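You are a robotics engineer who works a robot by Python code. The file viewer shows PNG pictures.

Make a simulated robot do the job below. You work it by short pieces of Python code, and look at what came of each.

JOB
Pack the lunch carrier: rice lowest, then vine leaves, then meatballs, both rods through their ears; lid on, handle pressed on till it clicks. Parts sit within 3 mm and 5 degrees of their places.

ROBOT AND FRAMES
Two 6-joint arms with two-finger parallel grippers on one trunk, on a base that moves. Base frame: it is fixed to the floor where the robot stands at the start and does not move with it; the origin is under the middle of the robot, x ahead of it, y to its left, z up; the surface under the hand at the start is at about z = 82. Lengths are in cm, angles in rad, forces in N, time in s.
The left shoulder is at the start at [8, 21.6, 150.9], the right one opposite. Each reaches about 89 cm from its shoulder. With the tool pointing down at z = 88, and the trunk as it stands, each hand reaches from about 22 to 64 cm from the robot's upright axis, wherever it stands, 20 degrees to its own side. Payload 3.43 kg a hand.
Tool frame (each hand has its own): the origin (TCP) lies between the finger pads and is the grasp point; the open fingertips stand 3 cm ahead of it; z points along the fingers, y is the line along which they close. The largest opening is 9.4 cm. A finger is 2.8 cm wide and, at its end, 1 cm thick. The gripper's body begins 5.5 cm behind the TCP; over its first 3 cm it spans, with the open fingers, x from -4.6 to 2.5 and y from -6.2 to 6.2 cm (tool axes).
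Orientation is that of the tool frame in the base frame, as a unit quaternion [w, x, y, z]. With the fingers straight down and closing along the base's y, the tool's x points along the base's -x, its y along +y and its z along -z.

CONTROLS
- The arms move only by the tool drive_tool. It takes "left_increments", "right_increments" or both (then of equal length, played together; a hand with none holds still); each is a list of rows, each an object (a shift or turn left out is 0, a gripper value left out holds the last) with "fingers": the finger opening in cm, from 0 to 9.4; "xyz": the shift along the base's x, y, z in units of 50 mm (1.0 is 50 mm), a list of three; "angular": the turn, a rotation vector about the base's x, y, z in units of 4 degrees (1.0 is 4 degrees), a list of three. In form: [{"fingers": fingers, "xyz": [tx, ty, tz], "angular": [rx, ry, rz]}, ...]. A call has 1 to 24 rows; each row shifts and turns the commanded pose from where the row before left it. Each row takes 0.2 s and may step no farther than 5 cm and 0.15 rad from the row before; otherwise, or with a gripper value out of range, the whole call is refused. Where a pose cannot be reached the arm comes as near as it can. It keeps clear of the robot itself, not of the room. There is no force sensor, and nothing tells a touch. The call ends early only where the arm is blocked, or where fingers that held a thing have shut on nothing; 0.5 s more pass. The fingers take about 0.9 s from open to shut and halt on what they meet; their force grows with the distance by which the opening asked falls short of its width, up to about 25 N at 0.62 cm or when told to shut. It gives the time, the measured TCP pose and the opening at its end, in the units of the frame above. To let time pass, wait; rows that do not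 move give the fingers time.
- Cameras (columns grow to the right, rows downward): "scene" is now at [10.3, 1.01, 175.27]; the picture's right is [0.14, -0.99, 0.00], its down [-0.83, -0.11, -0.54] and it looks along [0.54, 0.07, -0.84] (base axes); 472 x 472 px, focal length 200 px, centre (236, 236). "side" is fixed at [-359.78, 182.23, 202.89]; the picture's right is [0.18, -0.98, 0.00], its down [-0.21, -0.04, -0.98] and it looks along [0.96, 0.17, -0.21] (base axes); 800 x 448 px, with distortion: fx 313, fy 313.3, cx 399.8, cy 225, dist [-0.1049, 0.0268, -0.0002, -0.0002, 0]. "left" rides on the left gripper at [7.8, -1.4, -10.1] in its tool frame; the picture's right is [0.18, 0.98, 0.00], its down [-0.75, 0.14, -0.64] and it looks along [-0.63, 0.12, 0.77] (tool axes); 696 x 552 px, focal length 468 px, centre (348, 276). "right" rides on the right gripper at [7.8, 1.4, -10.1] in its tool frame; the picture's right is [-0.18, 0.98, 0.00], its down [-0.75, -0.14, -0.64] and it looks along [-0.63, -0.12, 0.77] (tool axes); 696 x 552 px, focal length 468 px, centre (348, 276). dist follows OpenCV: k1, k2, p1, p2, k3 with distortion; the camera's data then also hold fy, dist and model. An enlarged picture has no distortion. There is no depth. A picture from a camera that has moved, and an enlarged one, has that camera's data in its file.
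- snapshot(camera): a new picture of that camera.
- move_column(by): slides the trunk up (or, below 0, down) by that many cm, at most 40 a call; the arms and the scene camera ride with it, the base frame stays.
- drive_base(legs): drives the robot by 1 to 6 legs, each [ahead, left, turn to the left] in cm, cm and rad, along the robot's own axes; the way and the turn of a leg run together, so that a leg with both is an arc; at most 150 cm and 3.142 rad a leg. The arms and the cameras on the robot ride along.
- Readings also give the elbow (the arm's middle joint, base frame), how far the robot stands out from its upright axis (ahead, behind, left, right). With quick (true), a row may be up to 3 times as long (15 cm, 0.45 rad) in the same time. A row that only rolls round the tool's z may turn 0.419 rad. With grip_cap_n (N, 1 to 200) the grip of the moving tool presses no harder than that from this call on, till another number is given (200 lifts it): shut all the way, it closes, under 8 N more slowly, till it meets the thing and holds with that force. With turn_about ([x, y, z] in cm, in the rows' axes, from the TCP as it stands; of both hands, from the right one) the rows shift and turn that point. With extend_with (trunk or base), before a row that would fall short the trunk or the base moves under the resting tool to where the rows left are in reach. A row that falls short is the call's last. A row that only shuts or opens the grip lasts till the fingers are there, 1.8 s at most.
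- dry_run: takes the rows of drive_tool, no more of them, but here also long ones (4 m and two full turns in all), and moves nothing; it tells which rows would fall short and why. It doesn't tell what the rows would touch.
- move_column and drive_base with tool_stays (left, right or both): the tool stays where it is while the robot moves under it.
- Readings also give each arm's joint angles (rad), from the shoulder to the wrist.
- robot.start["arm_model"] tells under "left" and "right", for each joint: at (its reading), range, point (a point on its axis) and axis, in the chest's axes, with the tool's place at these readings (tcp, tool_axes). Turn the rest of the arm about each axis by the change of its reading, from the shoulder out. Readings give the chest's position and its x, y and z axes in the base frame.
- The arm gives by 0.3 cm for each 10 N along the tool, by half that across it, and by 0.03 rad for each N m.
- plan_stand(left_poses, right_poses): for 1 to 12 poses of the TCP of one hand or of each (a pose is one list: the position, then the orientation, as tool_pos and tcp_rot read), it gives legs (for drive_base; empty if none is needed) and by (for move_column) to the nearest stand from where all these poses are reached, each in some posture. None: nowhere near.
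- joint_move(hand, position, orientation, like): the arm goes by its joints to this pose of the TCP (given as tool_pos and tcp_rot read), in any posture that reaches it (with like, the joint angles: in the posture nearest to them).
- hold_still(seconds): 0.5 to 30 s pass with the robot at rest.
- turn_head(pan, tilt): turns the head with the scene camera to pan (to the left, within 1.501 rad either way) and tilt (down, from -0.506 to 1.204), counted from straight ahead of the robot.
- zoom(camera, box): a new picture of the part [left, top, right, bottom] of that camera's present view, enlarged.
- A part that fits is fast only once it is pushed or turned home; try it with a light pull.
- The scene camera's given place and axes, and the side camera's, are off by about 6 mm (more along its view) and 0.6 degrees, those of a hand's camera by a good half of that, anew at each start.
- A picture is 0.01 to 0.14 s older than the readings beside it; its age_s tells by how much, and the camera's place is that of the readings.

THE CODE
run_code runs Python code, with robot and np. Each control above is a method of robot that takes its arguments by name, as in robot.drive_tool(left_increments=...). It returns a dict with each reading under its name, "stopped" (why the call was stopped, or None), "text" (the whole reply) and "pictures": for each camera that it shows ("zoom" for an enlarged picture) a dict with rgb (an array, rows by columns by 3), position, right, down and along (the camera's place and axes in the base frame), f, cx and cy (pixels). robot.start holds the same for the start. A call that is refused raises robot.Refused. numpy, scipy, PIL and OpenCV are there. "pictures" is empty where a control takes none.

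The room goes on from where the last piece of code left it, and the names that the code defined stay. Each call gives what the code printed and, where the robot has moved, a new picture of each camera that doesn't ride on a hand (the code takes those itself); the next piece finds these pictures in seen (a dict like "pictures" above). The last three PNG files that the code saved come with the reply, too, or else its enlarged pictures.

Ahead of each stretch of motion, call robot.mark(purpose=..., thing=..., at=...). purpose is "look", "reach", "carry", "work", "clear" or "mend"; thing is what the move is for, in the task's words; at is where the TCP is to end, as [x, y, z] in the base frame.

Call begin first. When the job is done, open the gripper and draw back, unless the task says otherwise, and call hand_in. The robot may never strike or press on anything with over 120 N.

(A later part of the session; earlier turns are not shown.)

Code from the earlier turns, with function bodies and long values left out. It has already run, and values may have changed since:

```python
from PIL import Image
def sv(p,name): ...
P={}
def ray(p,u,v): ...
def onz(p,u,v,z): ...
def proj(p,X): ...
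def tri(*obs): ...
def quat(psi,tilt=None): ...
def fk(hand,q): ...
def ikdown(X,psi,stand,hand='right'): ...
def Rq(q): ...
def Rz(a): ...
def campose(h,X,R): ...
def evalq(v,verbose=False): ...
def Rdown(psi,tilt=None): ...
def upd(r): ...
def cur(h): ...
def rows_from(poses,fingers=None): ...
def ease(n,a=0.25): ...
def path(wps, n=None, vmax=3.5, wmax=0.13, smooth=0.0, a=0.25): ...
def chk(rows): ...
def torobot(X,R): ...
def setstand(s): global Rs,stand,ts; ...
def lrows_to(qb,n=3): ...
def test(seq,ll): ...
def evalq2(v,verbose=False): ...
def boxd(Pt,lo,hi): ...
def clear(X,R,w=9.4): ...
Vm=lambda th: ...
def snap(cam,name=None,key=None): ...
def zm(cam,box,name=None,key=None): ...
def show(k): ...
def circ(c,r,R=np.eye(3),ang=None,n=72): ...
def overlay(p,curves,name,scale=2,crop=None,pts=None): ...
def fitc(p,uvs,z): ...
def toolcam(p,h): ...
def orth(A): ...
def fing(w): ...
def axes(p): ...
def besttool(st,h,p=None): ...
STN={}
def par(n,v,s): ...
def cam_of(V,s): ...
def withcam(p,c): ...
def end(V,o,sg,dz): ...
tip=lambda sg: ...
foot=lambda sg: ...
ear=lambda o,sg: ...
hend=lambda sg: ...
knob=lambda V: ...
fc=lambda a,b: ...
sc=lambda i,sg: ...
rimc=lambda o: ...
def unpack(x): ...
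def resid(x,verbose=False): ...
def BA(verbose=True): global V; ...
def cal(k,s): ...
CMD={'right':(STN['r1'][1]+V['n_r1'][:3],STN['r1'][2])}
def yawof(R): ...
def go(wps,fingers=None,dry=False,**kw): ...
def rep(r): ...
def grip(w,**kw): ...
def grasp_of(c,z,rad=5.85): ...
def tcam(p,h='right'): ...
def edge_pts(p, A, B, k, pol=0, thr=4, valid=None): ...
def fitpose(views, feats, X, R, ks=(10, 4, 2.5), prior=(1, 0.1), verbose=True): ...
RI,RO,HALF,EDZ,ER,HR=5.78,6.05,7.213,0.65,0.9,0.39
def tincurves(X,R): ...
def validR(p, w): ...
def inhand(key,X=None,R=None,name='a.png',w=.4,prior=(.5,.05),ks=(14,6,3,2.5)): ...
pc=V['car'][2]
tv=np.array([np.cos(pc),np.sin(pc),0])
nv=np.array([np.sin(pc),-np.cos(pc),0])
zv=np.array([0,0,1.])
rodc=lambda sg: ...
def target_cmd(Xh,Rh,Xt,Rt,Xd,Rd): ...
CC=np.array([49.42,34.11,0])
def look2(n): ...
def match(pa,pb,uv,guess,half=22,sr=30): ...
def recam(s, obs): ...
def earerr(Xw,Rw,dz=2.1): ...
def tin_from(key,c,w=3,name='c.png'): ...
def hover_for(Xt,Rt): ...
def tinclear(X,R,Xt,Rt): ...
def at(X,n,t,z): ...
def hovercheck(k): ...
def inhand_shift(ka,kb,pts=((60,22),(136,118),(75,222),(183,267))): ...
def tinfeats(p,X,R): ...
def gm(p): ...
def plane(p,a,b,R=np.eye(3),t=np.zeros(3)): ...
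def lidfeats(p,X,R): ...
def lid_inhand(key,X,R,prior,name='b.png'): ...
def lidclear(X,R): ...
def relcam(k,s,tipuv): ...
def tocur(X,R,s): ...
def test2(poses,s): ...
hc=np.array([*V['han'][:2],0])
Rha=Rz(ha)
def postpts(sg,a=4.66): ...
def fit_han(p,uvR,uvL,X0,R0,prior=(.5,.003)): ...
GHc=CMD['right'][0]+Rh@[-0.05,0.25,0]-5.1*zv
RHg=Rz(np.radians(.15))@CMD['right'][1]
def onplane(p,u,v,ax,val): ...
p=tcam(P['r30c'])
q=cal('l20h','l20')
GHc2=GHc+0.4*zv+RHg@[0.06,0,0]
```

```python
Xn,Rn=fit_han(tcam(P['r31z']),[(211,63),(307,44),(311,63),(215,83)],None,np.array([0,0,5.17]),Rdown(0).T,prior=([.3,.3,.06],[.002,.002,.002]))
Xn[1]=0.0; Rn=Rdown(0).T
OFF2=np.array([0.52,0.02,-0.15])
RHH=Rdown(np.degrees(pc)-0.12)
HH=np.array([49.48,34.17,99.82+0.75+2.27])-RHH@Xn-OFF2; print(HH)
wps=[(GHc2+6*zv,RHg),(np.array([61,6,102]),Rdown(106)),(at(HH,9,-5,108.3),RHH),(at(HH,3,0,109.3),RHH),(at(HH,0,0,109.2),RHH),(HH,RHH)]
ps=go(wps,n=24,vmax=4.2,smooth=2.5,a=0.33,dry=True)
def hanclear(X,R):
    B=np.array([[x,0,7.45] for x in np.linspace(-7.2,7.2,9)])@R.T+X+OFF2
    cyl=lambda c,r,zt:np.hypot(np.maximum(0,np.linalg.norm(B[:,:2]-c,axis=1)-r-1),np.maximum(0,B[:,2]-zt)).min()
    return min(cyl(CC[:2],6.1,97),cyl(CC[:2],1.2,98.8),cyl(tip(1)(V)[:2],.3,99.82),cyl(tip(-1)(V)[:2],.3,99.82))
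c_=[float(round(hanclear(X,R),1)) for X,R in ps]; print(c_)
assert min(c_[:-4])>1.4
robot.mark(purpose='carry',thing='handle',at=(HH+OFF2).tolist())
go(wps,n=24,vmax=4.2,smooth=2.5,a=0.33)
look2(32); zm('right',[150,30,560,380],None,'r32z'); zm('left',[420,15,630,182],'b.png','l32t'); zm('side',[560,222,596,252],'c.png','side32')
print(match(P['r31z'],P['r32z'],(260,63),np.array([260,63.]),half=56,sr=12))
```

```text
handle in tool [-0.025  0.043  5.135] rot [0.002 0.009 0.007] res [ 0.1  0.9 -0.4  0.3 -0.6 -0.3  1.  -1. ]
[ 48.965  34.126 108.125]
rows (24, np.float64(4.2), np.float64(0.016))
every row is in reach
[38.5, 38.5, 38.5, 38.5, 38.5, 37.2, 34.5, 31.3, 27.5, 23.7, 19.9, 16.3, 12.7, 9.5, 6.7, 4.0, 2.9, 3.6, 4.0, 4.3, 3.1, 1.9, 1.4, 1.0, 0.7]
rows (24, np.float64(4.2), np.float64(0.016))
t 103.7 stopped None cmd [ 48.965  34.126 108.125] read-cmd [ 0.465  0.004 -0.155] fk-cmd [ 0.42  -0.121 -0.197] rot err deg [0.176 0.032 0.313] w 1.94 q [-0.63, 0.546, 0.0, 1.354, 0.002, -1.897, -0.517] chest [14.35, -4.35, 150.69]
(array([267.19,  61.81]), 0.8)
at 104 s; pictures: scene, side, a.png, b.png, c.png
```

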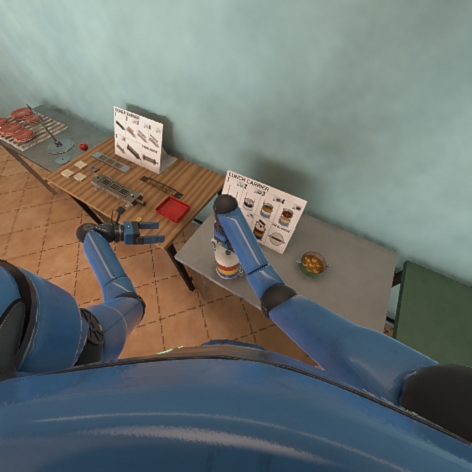

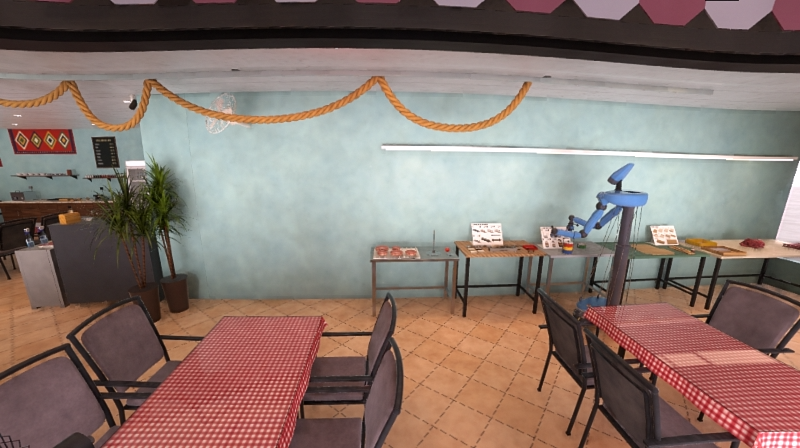

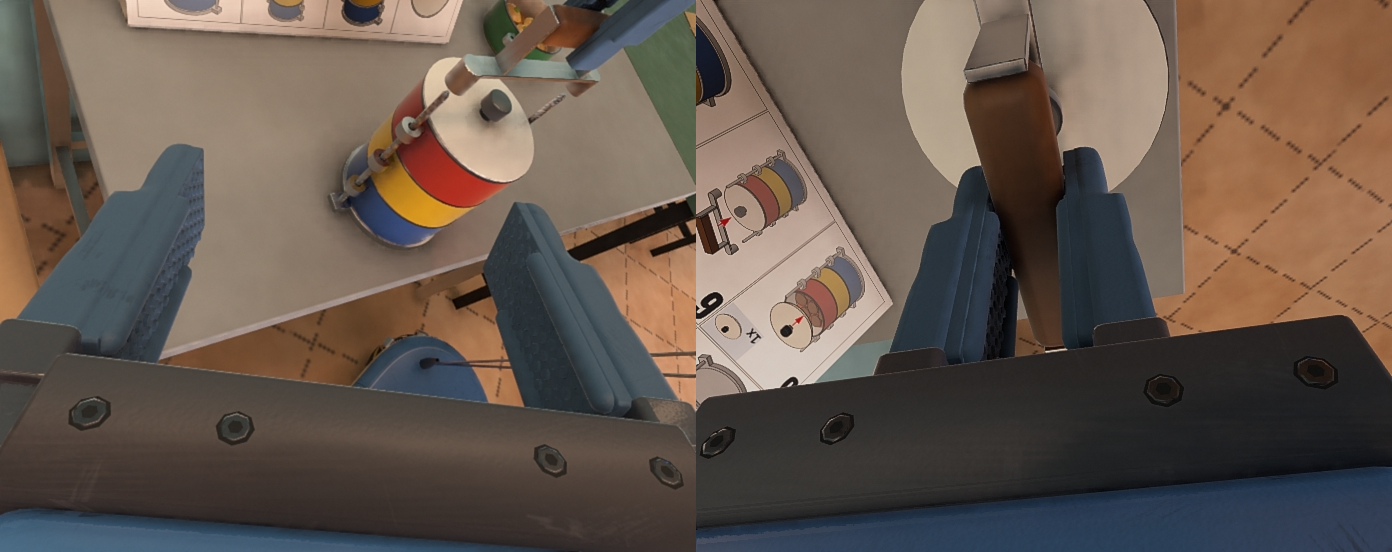

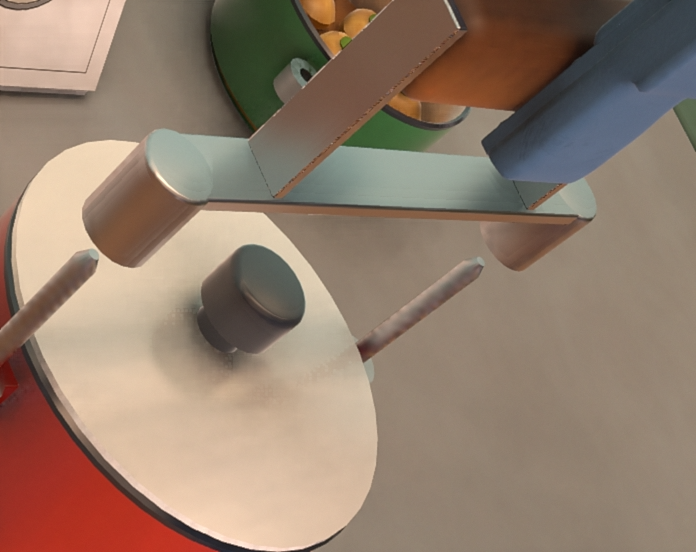

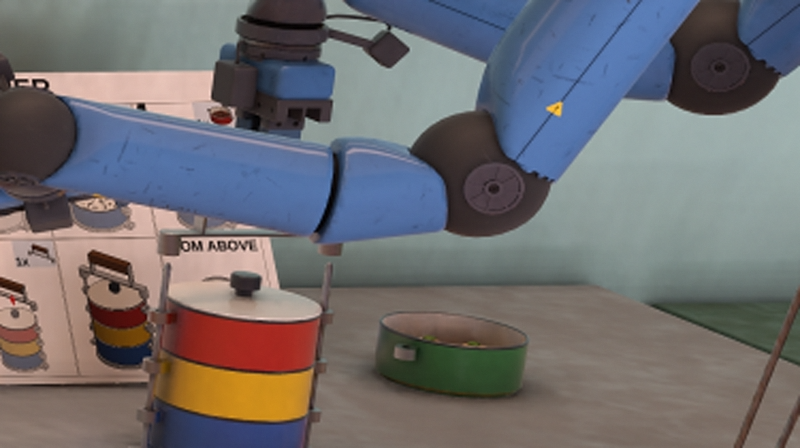

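```python
zm('left',[410,40,500,111],None,'l32a'); zm('left',[530,52,620,123],None,'l32b')
Xh,Rh=STN['r32'][1:]; p=tcam(P['r32'])
vr=validR(p,1.94)
X,R,M=fitpose([(p,lambda a:vr(a) and not 250<a[0]<380)],lidfeats,Rh.T@(np.array([49.44,34.15,96.5])-Xh),Rh.T,prior=([.3,.3,.05],.0005),ks=(6,3,2))
print('lid in tool',X,'world',Xh+Rh@X)
HW=Xh+Rh@(Xn+[0,0,2.27]); d=HW-(Xh+Rh@X); print('socket mid',HW,'vs lid: n %.3f t %.3f'%(d@nv,d@tv))
overlay(p,[circ(X,6.05,R,n=100),np.r_[postpts(1),postpts(-1)]@Rn.T+Xn],'a.png',scale=2,crop=(150,0,550,380))
c32=recam('l32',[(P['l32t'],tip(1)(V),np.array([93.5,255.5]),.7),(P['l32t'],tip(-1)(V),np.array([480,262.]),.7)])
ims=[]
for k,sg in(('l32a',1),('l32b',-1)):
    q=withcam(P[k],c32); e=Xh+Rh@(Xn+Rn@[sg*HALF,0,0])
    overlay(q,[np.linspace(tip(sg)(V)-3*zv,tip(sg)(V)+3.5*zv,27),circ(e,.9,Rh@Rn,n=30),circ(e-2.27*zv,.9,Rh@Rn,n=30)],'b.png',scale=1); ims.append(np.array(Image.open('b.png')))
    d=e-tip(sg)(V); print(k,'n %.3f t %.3f'%(d@nv,d@tv),'px per cm n,t,z',[ (proj(q,e+v)-proj(q,e))[0].round(0) for v in(nv,tv,zv)])
Image.fromarray(np.hstack(ims)).save('b.png')
```

```text
n [62] med 0.14
lid in tool [-0.038 -0.177 11.663] world [49.562 34.197 96.281]
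socket mid [ 49.395  34.134 100.539] vs lid: n -0.177 t -0.026
recam [-0.047 -0.011  0.035 -0.001 -0.    -0.001] res [-0.1  0.   0.2 -0. ]
l32a n -0.026 t 0.042 px per cm n,t,z [array([ -45., -100.]), array([-81.,  -5.]), array([ 84., -84.])]
l32b n 0.026 t 0.042 px per cm n,t,z [array([-40., -80.]), array([-52.,  -3.]), array([ 87., -66.])]
at 104 s; pictures: a.png, b.png
```

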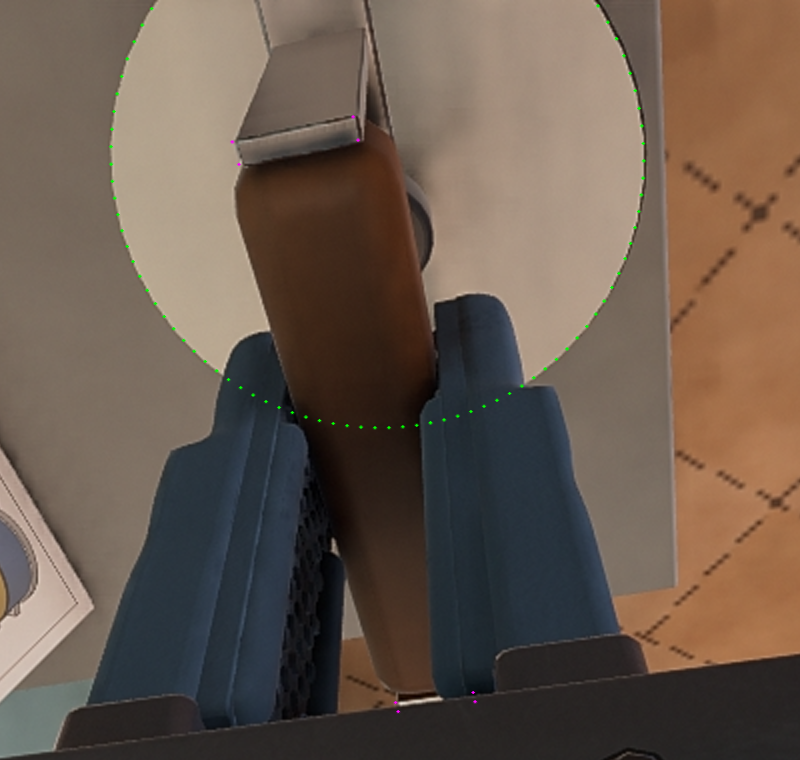

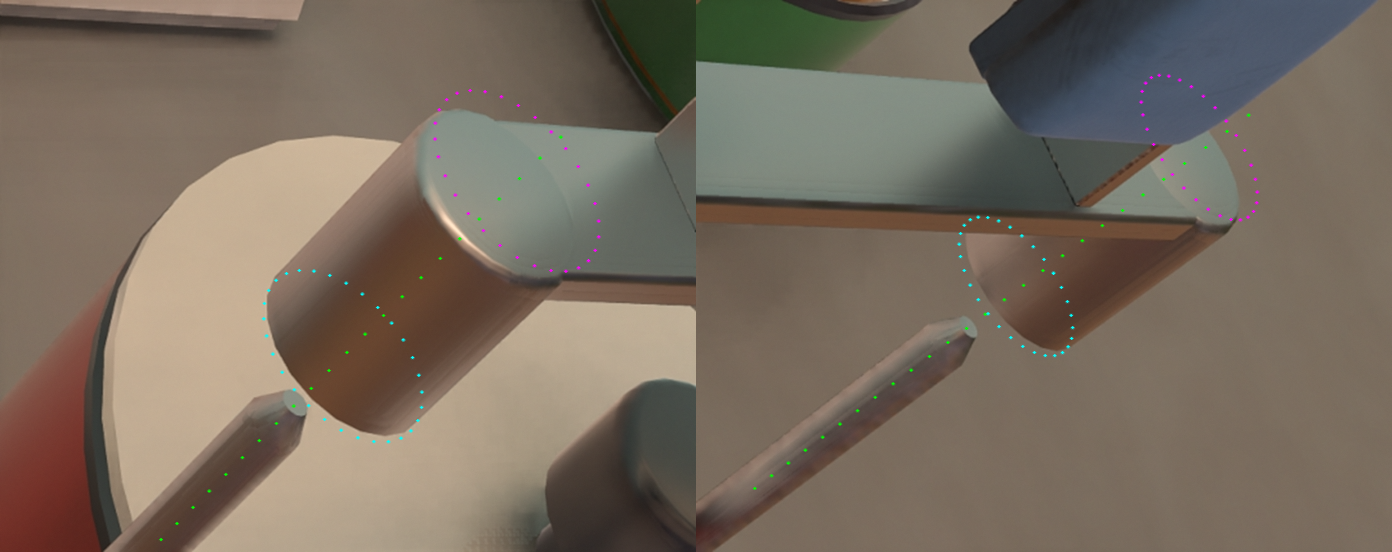

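```python
HA=HH+0.04*nv
robot.mark(purpose='work',thing='handle',at=(HA+OFF2-2.4*zv).tolist())
def hstate(n):
    look2(n); zm('left',[420,15,630,182],'a.png','l%st'%n); zm('left',[400,50,490,121],None,'l%sa'%n); zm('left',[510,62,600,133],None,'l%sb'%n); zm('right',[150,30,560,380],None,'r%sz'%n)
    Image.fromarray(np.hstack([P['l%sa'%n]['rgb'],P['l%sb'%n]['rgb']])).save('b.png')
    print('tcp z',STN['r%s'%n][1][2].round(2),'down from hover',(STN['r32'][1][2]-STN['r%s'%n][1][2]).round(2),'cmd down',(HH[2]-CMD['right'][0][2]).round(2),'in-hand',match(P['r32z'],P['r%sz'%n],(260,63),np.array([260,63.]),half=56,sr=20)[0]-[260,63])
go([(HA-1.6*zv,RHH)],n=6,a=0.3)
hstate(33)
```

```text
rows (6, np.float64(0.38), np.float64(0.0))
t 105.3 stopped None cmd [ 49.004  34.134 106.525] read-cmd [ 0.416 -0.214 -0.165] fk-cmd [ 0.421 -0.23  -0.124] rot err deg [-0.054  0.021  0.246] w 1.94 q [-0.63, 0.538, 0.0, 1.319, 0.0, -1.859, -0.517] chest [14.38, -4.37, 150.69]
tcp z 106.39 down from hover 1.55 cmd down 1.6 in-hand [-0.04  -0.012]
at 105 s; pictures: scene, side, a.png, b.png
```

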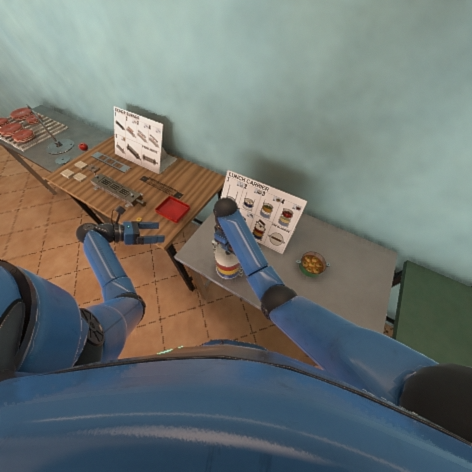

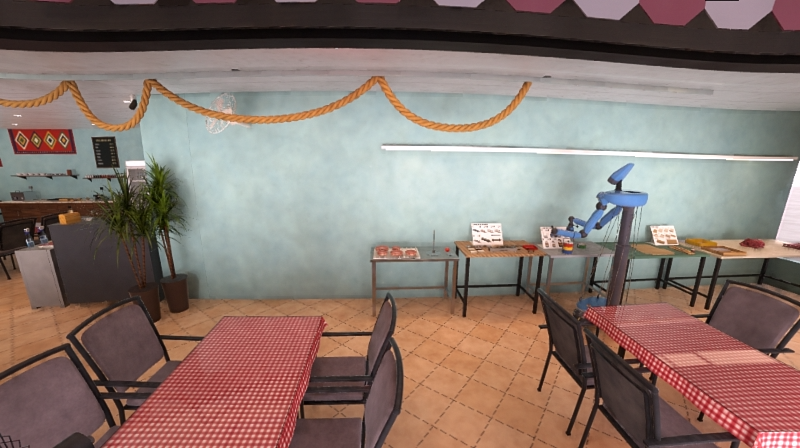

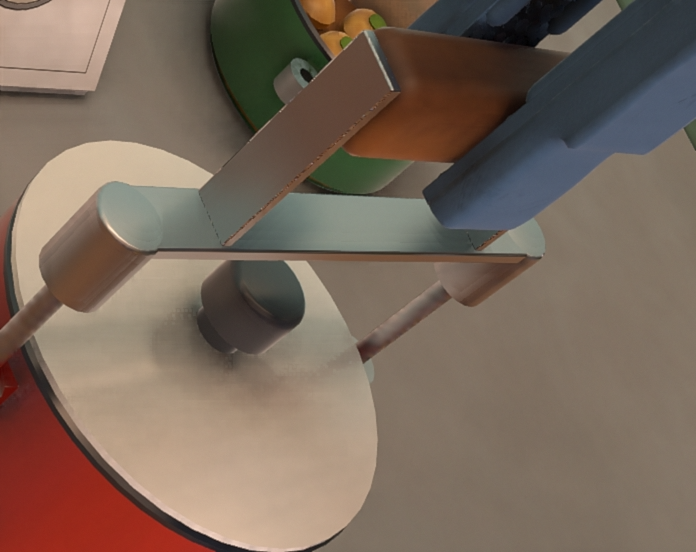

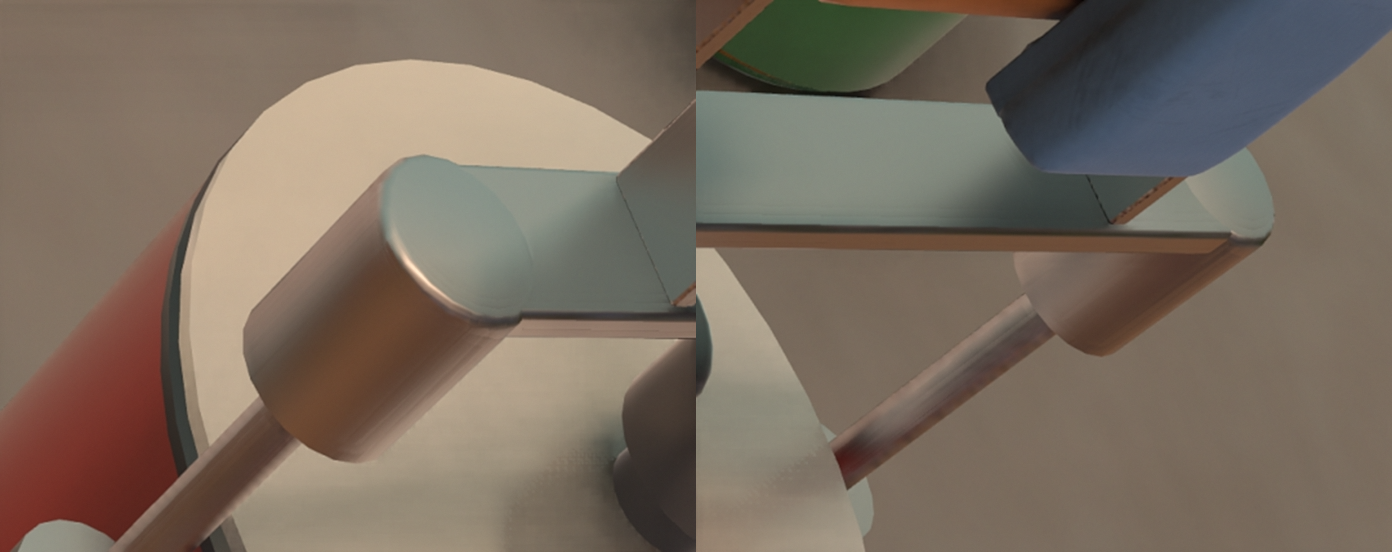

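```python
def sockdown(n):
    out=[]
    ref=match(P['l33t'],P['l%st'%n],(250,330),np.array([250,330.]),half=26,sr=25)[0]-[250,330]
    for uv,sg in(((90,275),1),((475,285),-1)):
        m_,c_=match(gm(P['l33t']),gm(P['l%st'%n]),uv,np.array(uv)+[-15,15.],half=36 if sg>0 else 22,sr=30)
        q=withcam(P['l33t'],c32); e=tip(sg)(V)-0.8*zv; d=(proj(q,e-zv)-proj(q,e))[0]
        out.append((round(float((m_-uv-ref)@d/(d@d)),3),c_))
    print('sockets down since engagement (L,R)',out,'ref',ref)
go([(HA-3.3*zv,RHH)],n=7,a=0.3)
hstate(34); sockdown(34)
```

```text
rows (7, np.float64(0.35), np.float64(0.0))
t 106.7 stopped None cmd [ 49.004  34.134 104.825] read-cmd [ 0.546 -0.244  0.935] fk-cmd [ 0.556 -0.16   0.932] rot err deg [ 0.261 -0.165  0.137] w 1.94 q [-0.628, 0.539, 0.0, 1.29, 0.0, -1.827, -0.518] chest [14.27, -4.62, 150.76]
tcp z 105.7 down from hover 2.25 cmd down 3.3 in-hand [-0.064  0.481]
sockets down since engagement (L,R) [(0.702, 0.89), (0.64, 0.96)] ref [-11.39   -3.324]
at 107 s; pictures: scene, side, a.png, b.png
```

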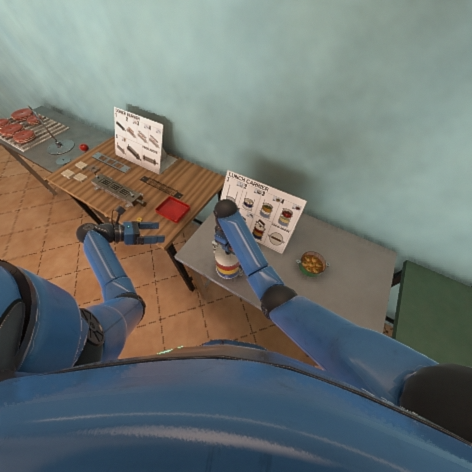

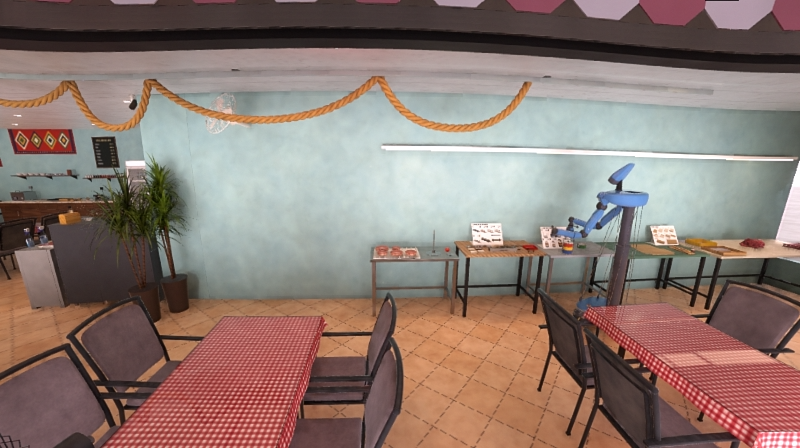

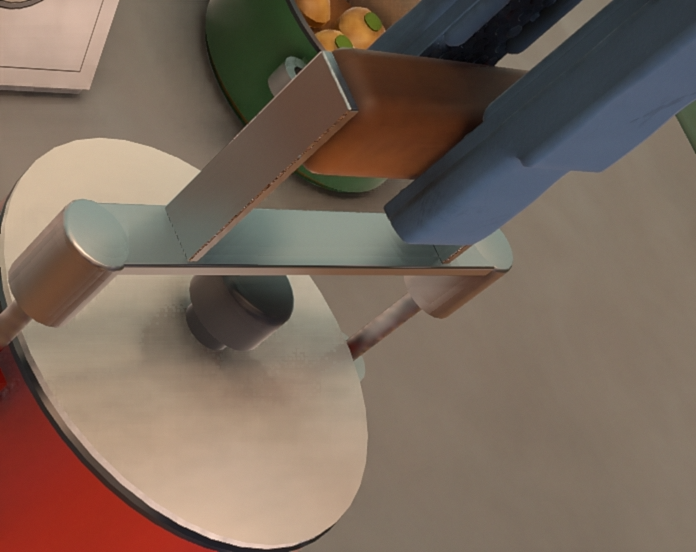

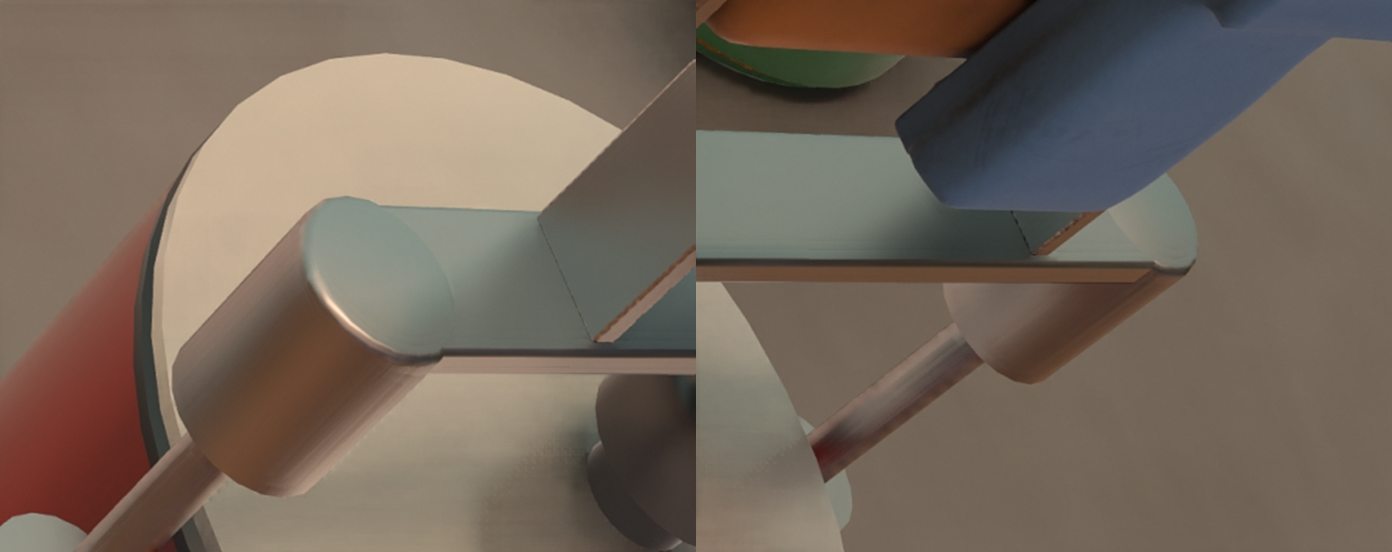

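```python
go([(HA-1.7*zv,RHH)],n=6,a=0.3)
hstate(35); sockdown(35)
zm('left',[320,130,480,257],'c.png','l35base')
for k in (33,34,35): print(k,'foot',match(P['l32'],P['l%d'%k],(345,195),np.array([345,195.]),half=14,sr=8)[0],'card',match(P['l32'],P['l%d'%k],(440,30),np.array([440,30.]),half=14,sr=8)[0],'corner',match(P['l32'],P['l%d'%k],(135,20),np.array([135,20.]),half=12,sr=6)[0])
```

```text
rows (6, np.float64(0.38), np.float64(0.0))
t 108.3 stopped None cmd [ 49.004  34.134 106.425] read-cmd [ 0.376 -0.144 -0.665] fk-cmd [ 0.511 -0.118 -0.608] rot err deg [-0.025  0.024  0.256] w 1.94 q [-0.63, 0.532, 0.0, 1.309, 0.0, -1.841, -0.517] chest [14.53, -4.18, 150.8]
tcp z 105.8 down from hover 2.15 cmd down 1.7 in-hand [-0.055  0.426]
sockets down since engagement (L,R) [(0.702, 0.86), (0.63, 0.95)] ref [1.991 0.722]
33 foot [344.879 195.347] card [439.943  30.102] corner [134.716  20.123]
34 foot [342.518 194.918] card [438.074  29.821] corner [132.184  20.172]
35 foot [345.832 195.613] card [440.808  30.329] corner [135.991  20.179]
at 108 s; pictures: scene, side, a.png, b.png, c.png
```

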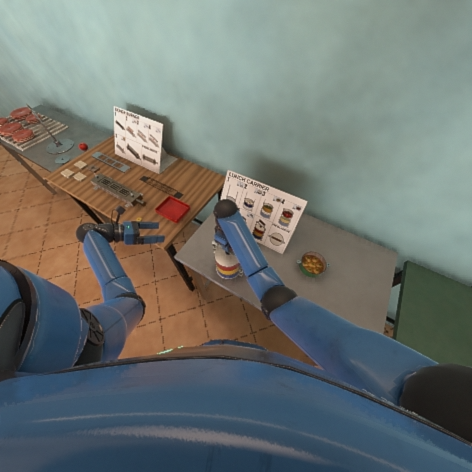

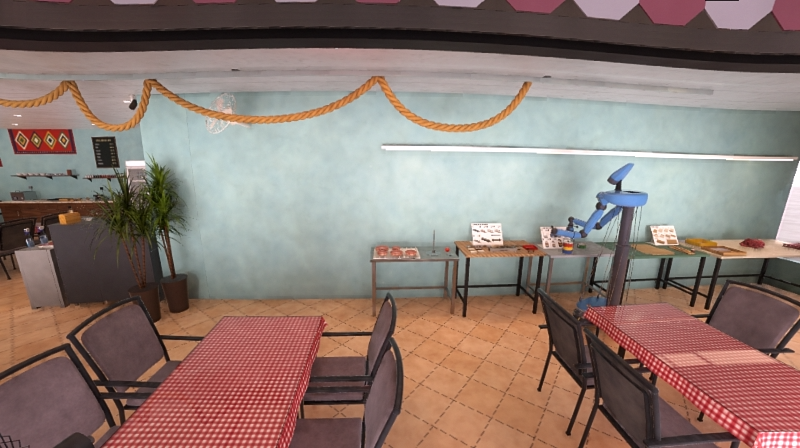

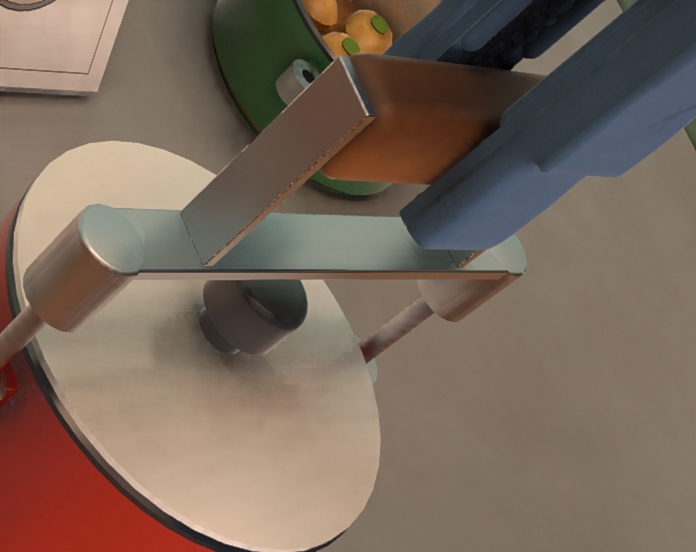

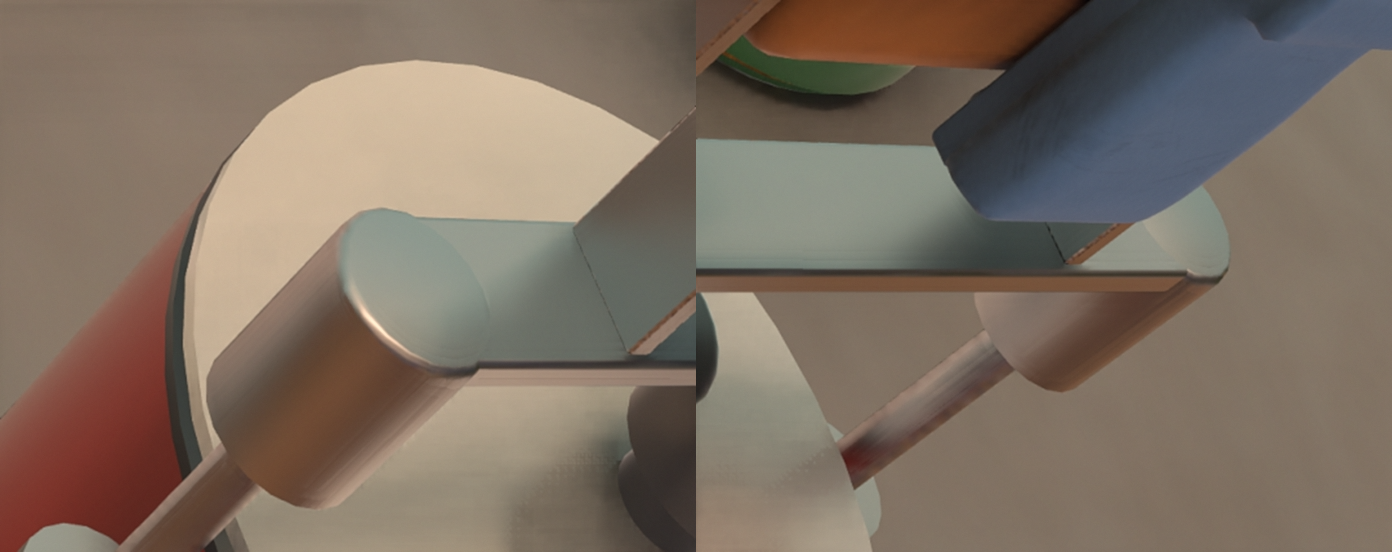

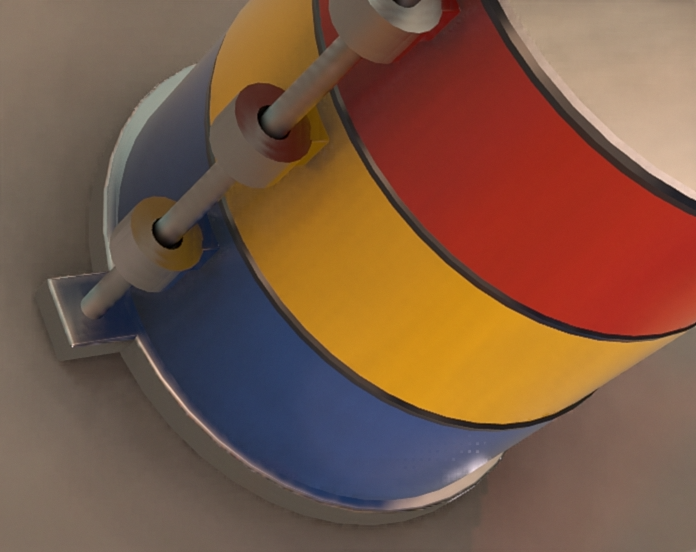

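```python
go([(HA-2.2*zv,RHH)],n=2)
END=np.array([66,26,111.5])
robot.mark(purpose='clear',thing='handle',at=(END+OFF2).tolist())
grip(6.0)
go([(at(HA,0,0,111.8),RHH),(END,Rdown(92))],fingers=9.4,vmax=3,smooth=1.5,a=0.35)
look2(36)
zm('left',[320,10,640,264],'b.png','l36z')
a=zm('scene',[198,226,258,286],None,'s36'); b=zm('side',[560,228,586,258],None,'side36')
Image.fromarray(np.hstack([a['rgb'][:448],b['rgb']])).save('c.png')
zm('left',[420,15,630,182],None,'l36t'); sockdown(36)
```

```text
rows (2, np.float64(0.25), np.float64(0.0))
t 108.9 stopped None cmd [ 49.004  34.134 105.925] read-cmd [ 0.376 -0.114 -0.205] fk-cmd [ 0.54   0.026 -0.23 ] rot err deg [0.136 0.073 0.338] w 1.94 q [-0.63, 0.534, 0.0, 1.302, 0.002, -1.833, -0.518] chest [14.51, -4.22, 150.73]
t 109.8 stopped None cmd [ 49.004  34.134 105.925] read-cmd [ 0.326 -0.114 -0.115] fk-cmd [ 0.537  0.071 -0.089] rot err deg [0.264 0.063 0.338] w 5.93 q [-0.63, 0.534, 0.0, 1.307, 0.002, -1.836, -0.518] chest [14.5, -4.18, 150.72]
rows (13, np.float64(2.86), np.float64(0.027))
t 112.8 stopped None cmd [ 66.   26.  111.5] read-cmd [ 0.45 -0.11 -0.28] fk-cmd [ 0.596 -0.029 -0.201] rot err deg [ 0.158  0.185 -0.06 ] w 9.4 q [-0.274, 0.59, 0.0, 1.386, 0.005, -1.976, -0.689] chest [14.49, -4.2, 150.71]
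sockets down since engagement (L,R) [(0.695, 0.85), (0.65, 0.87)] ref [-4.95  -0.964]
at 113 s; pictures: scene, side, a.png, b.png, c.png
```

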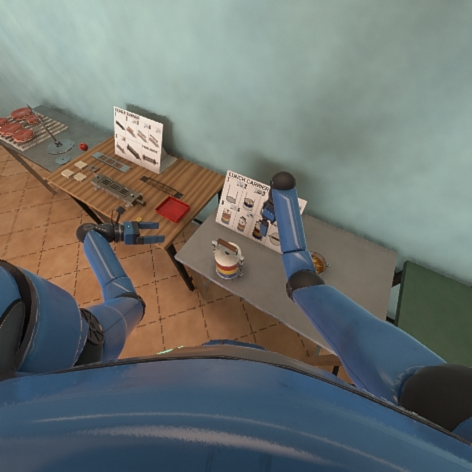

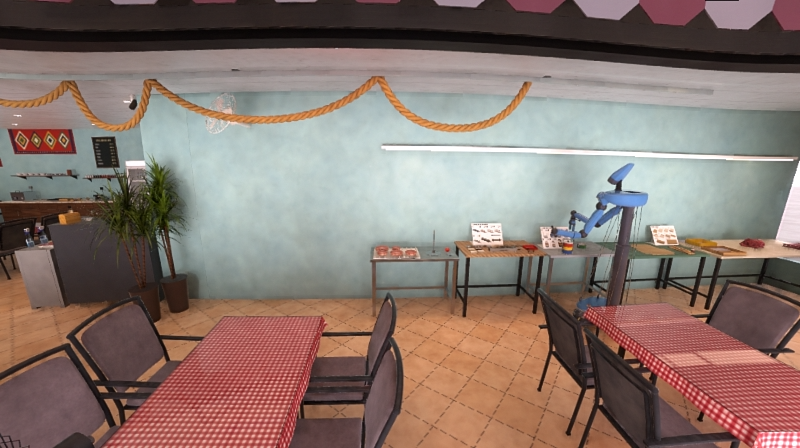

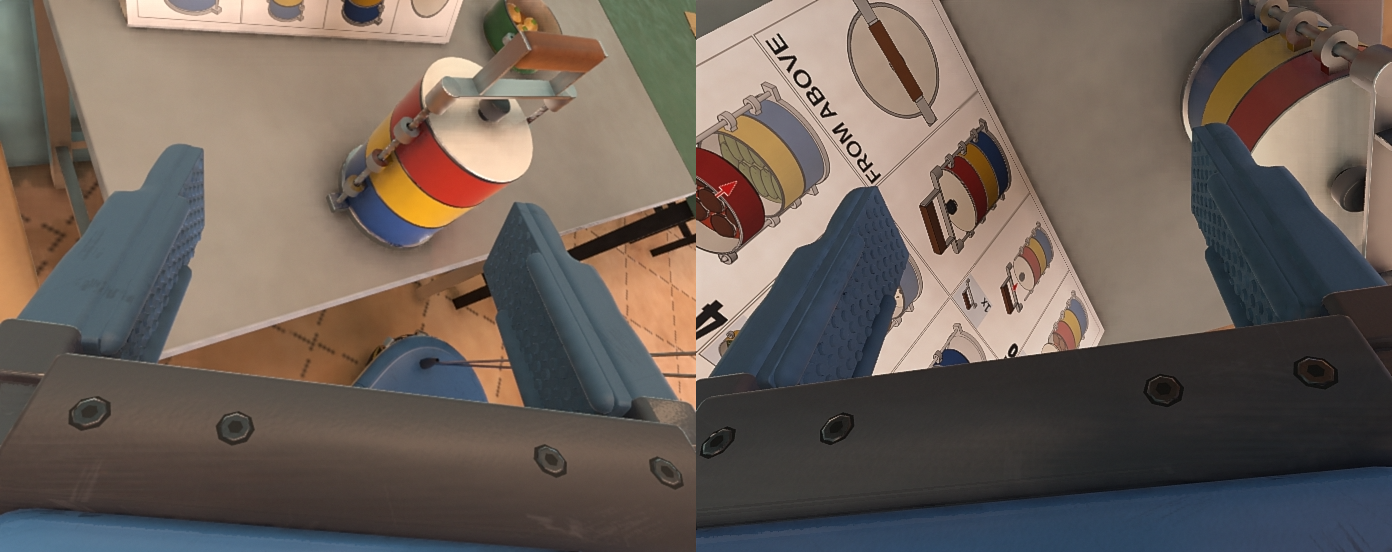

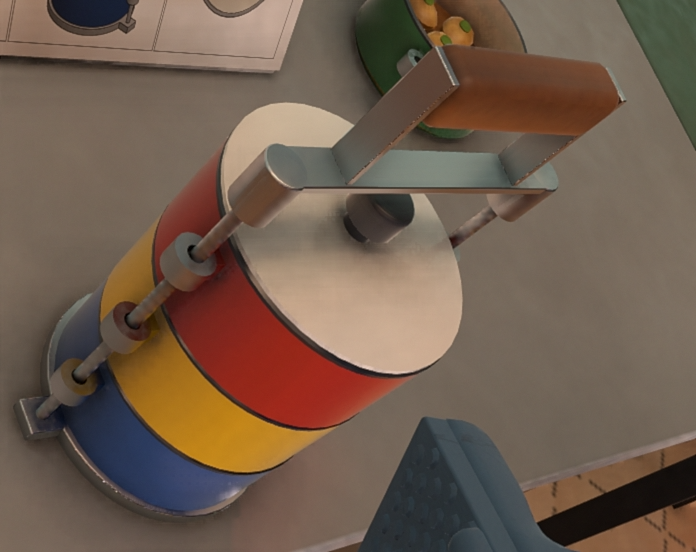

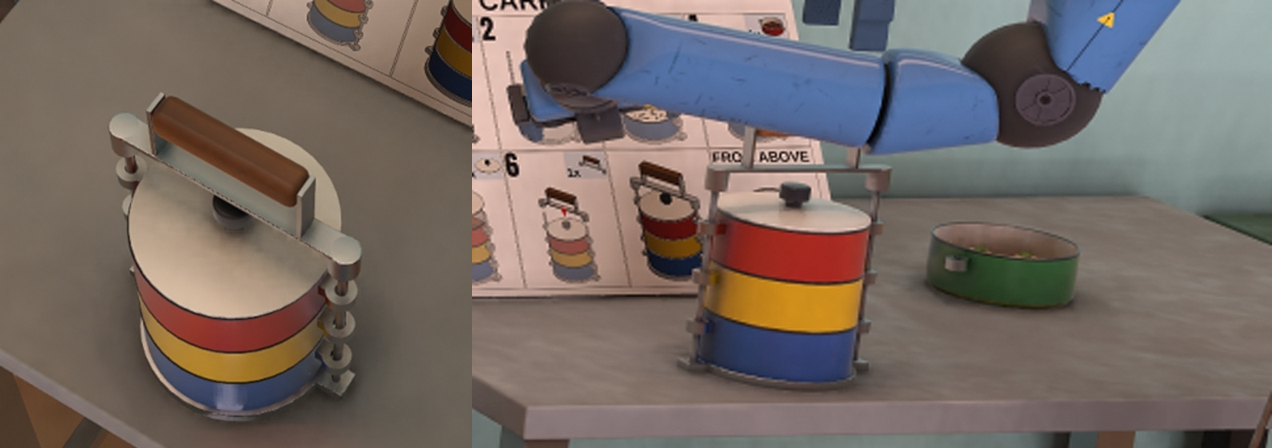

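Request:
hand_in()

```text
Handed in.
```

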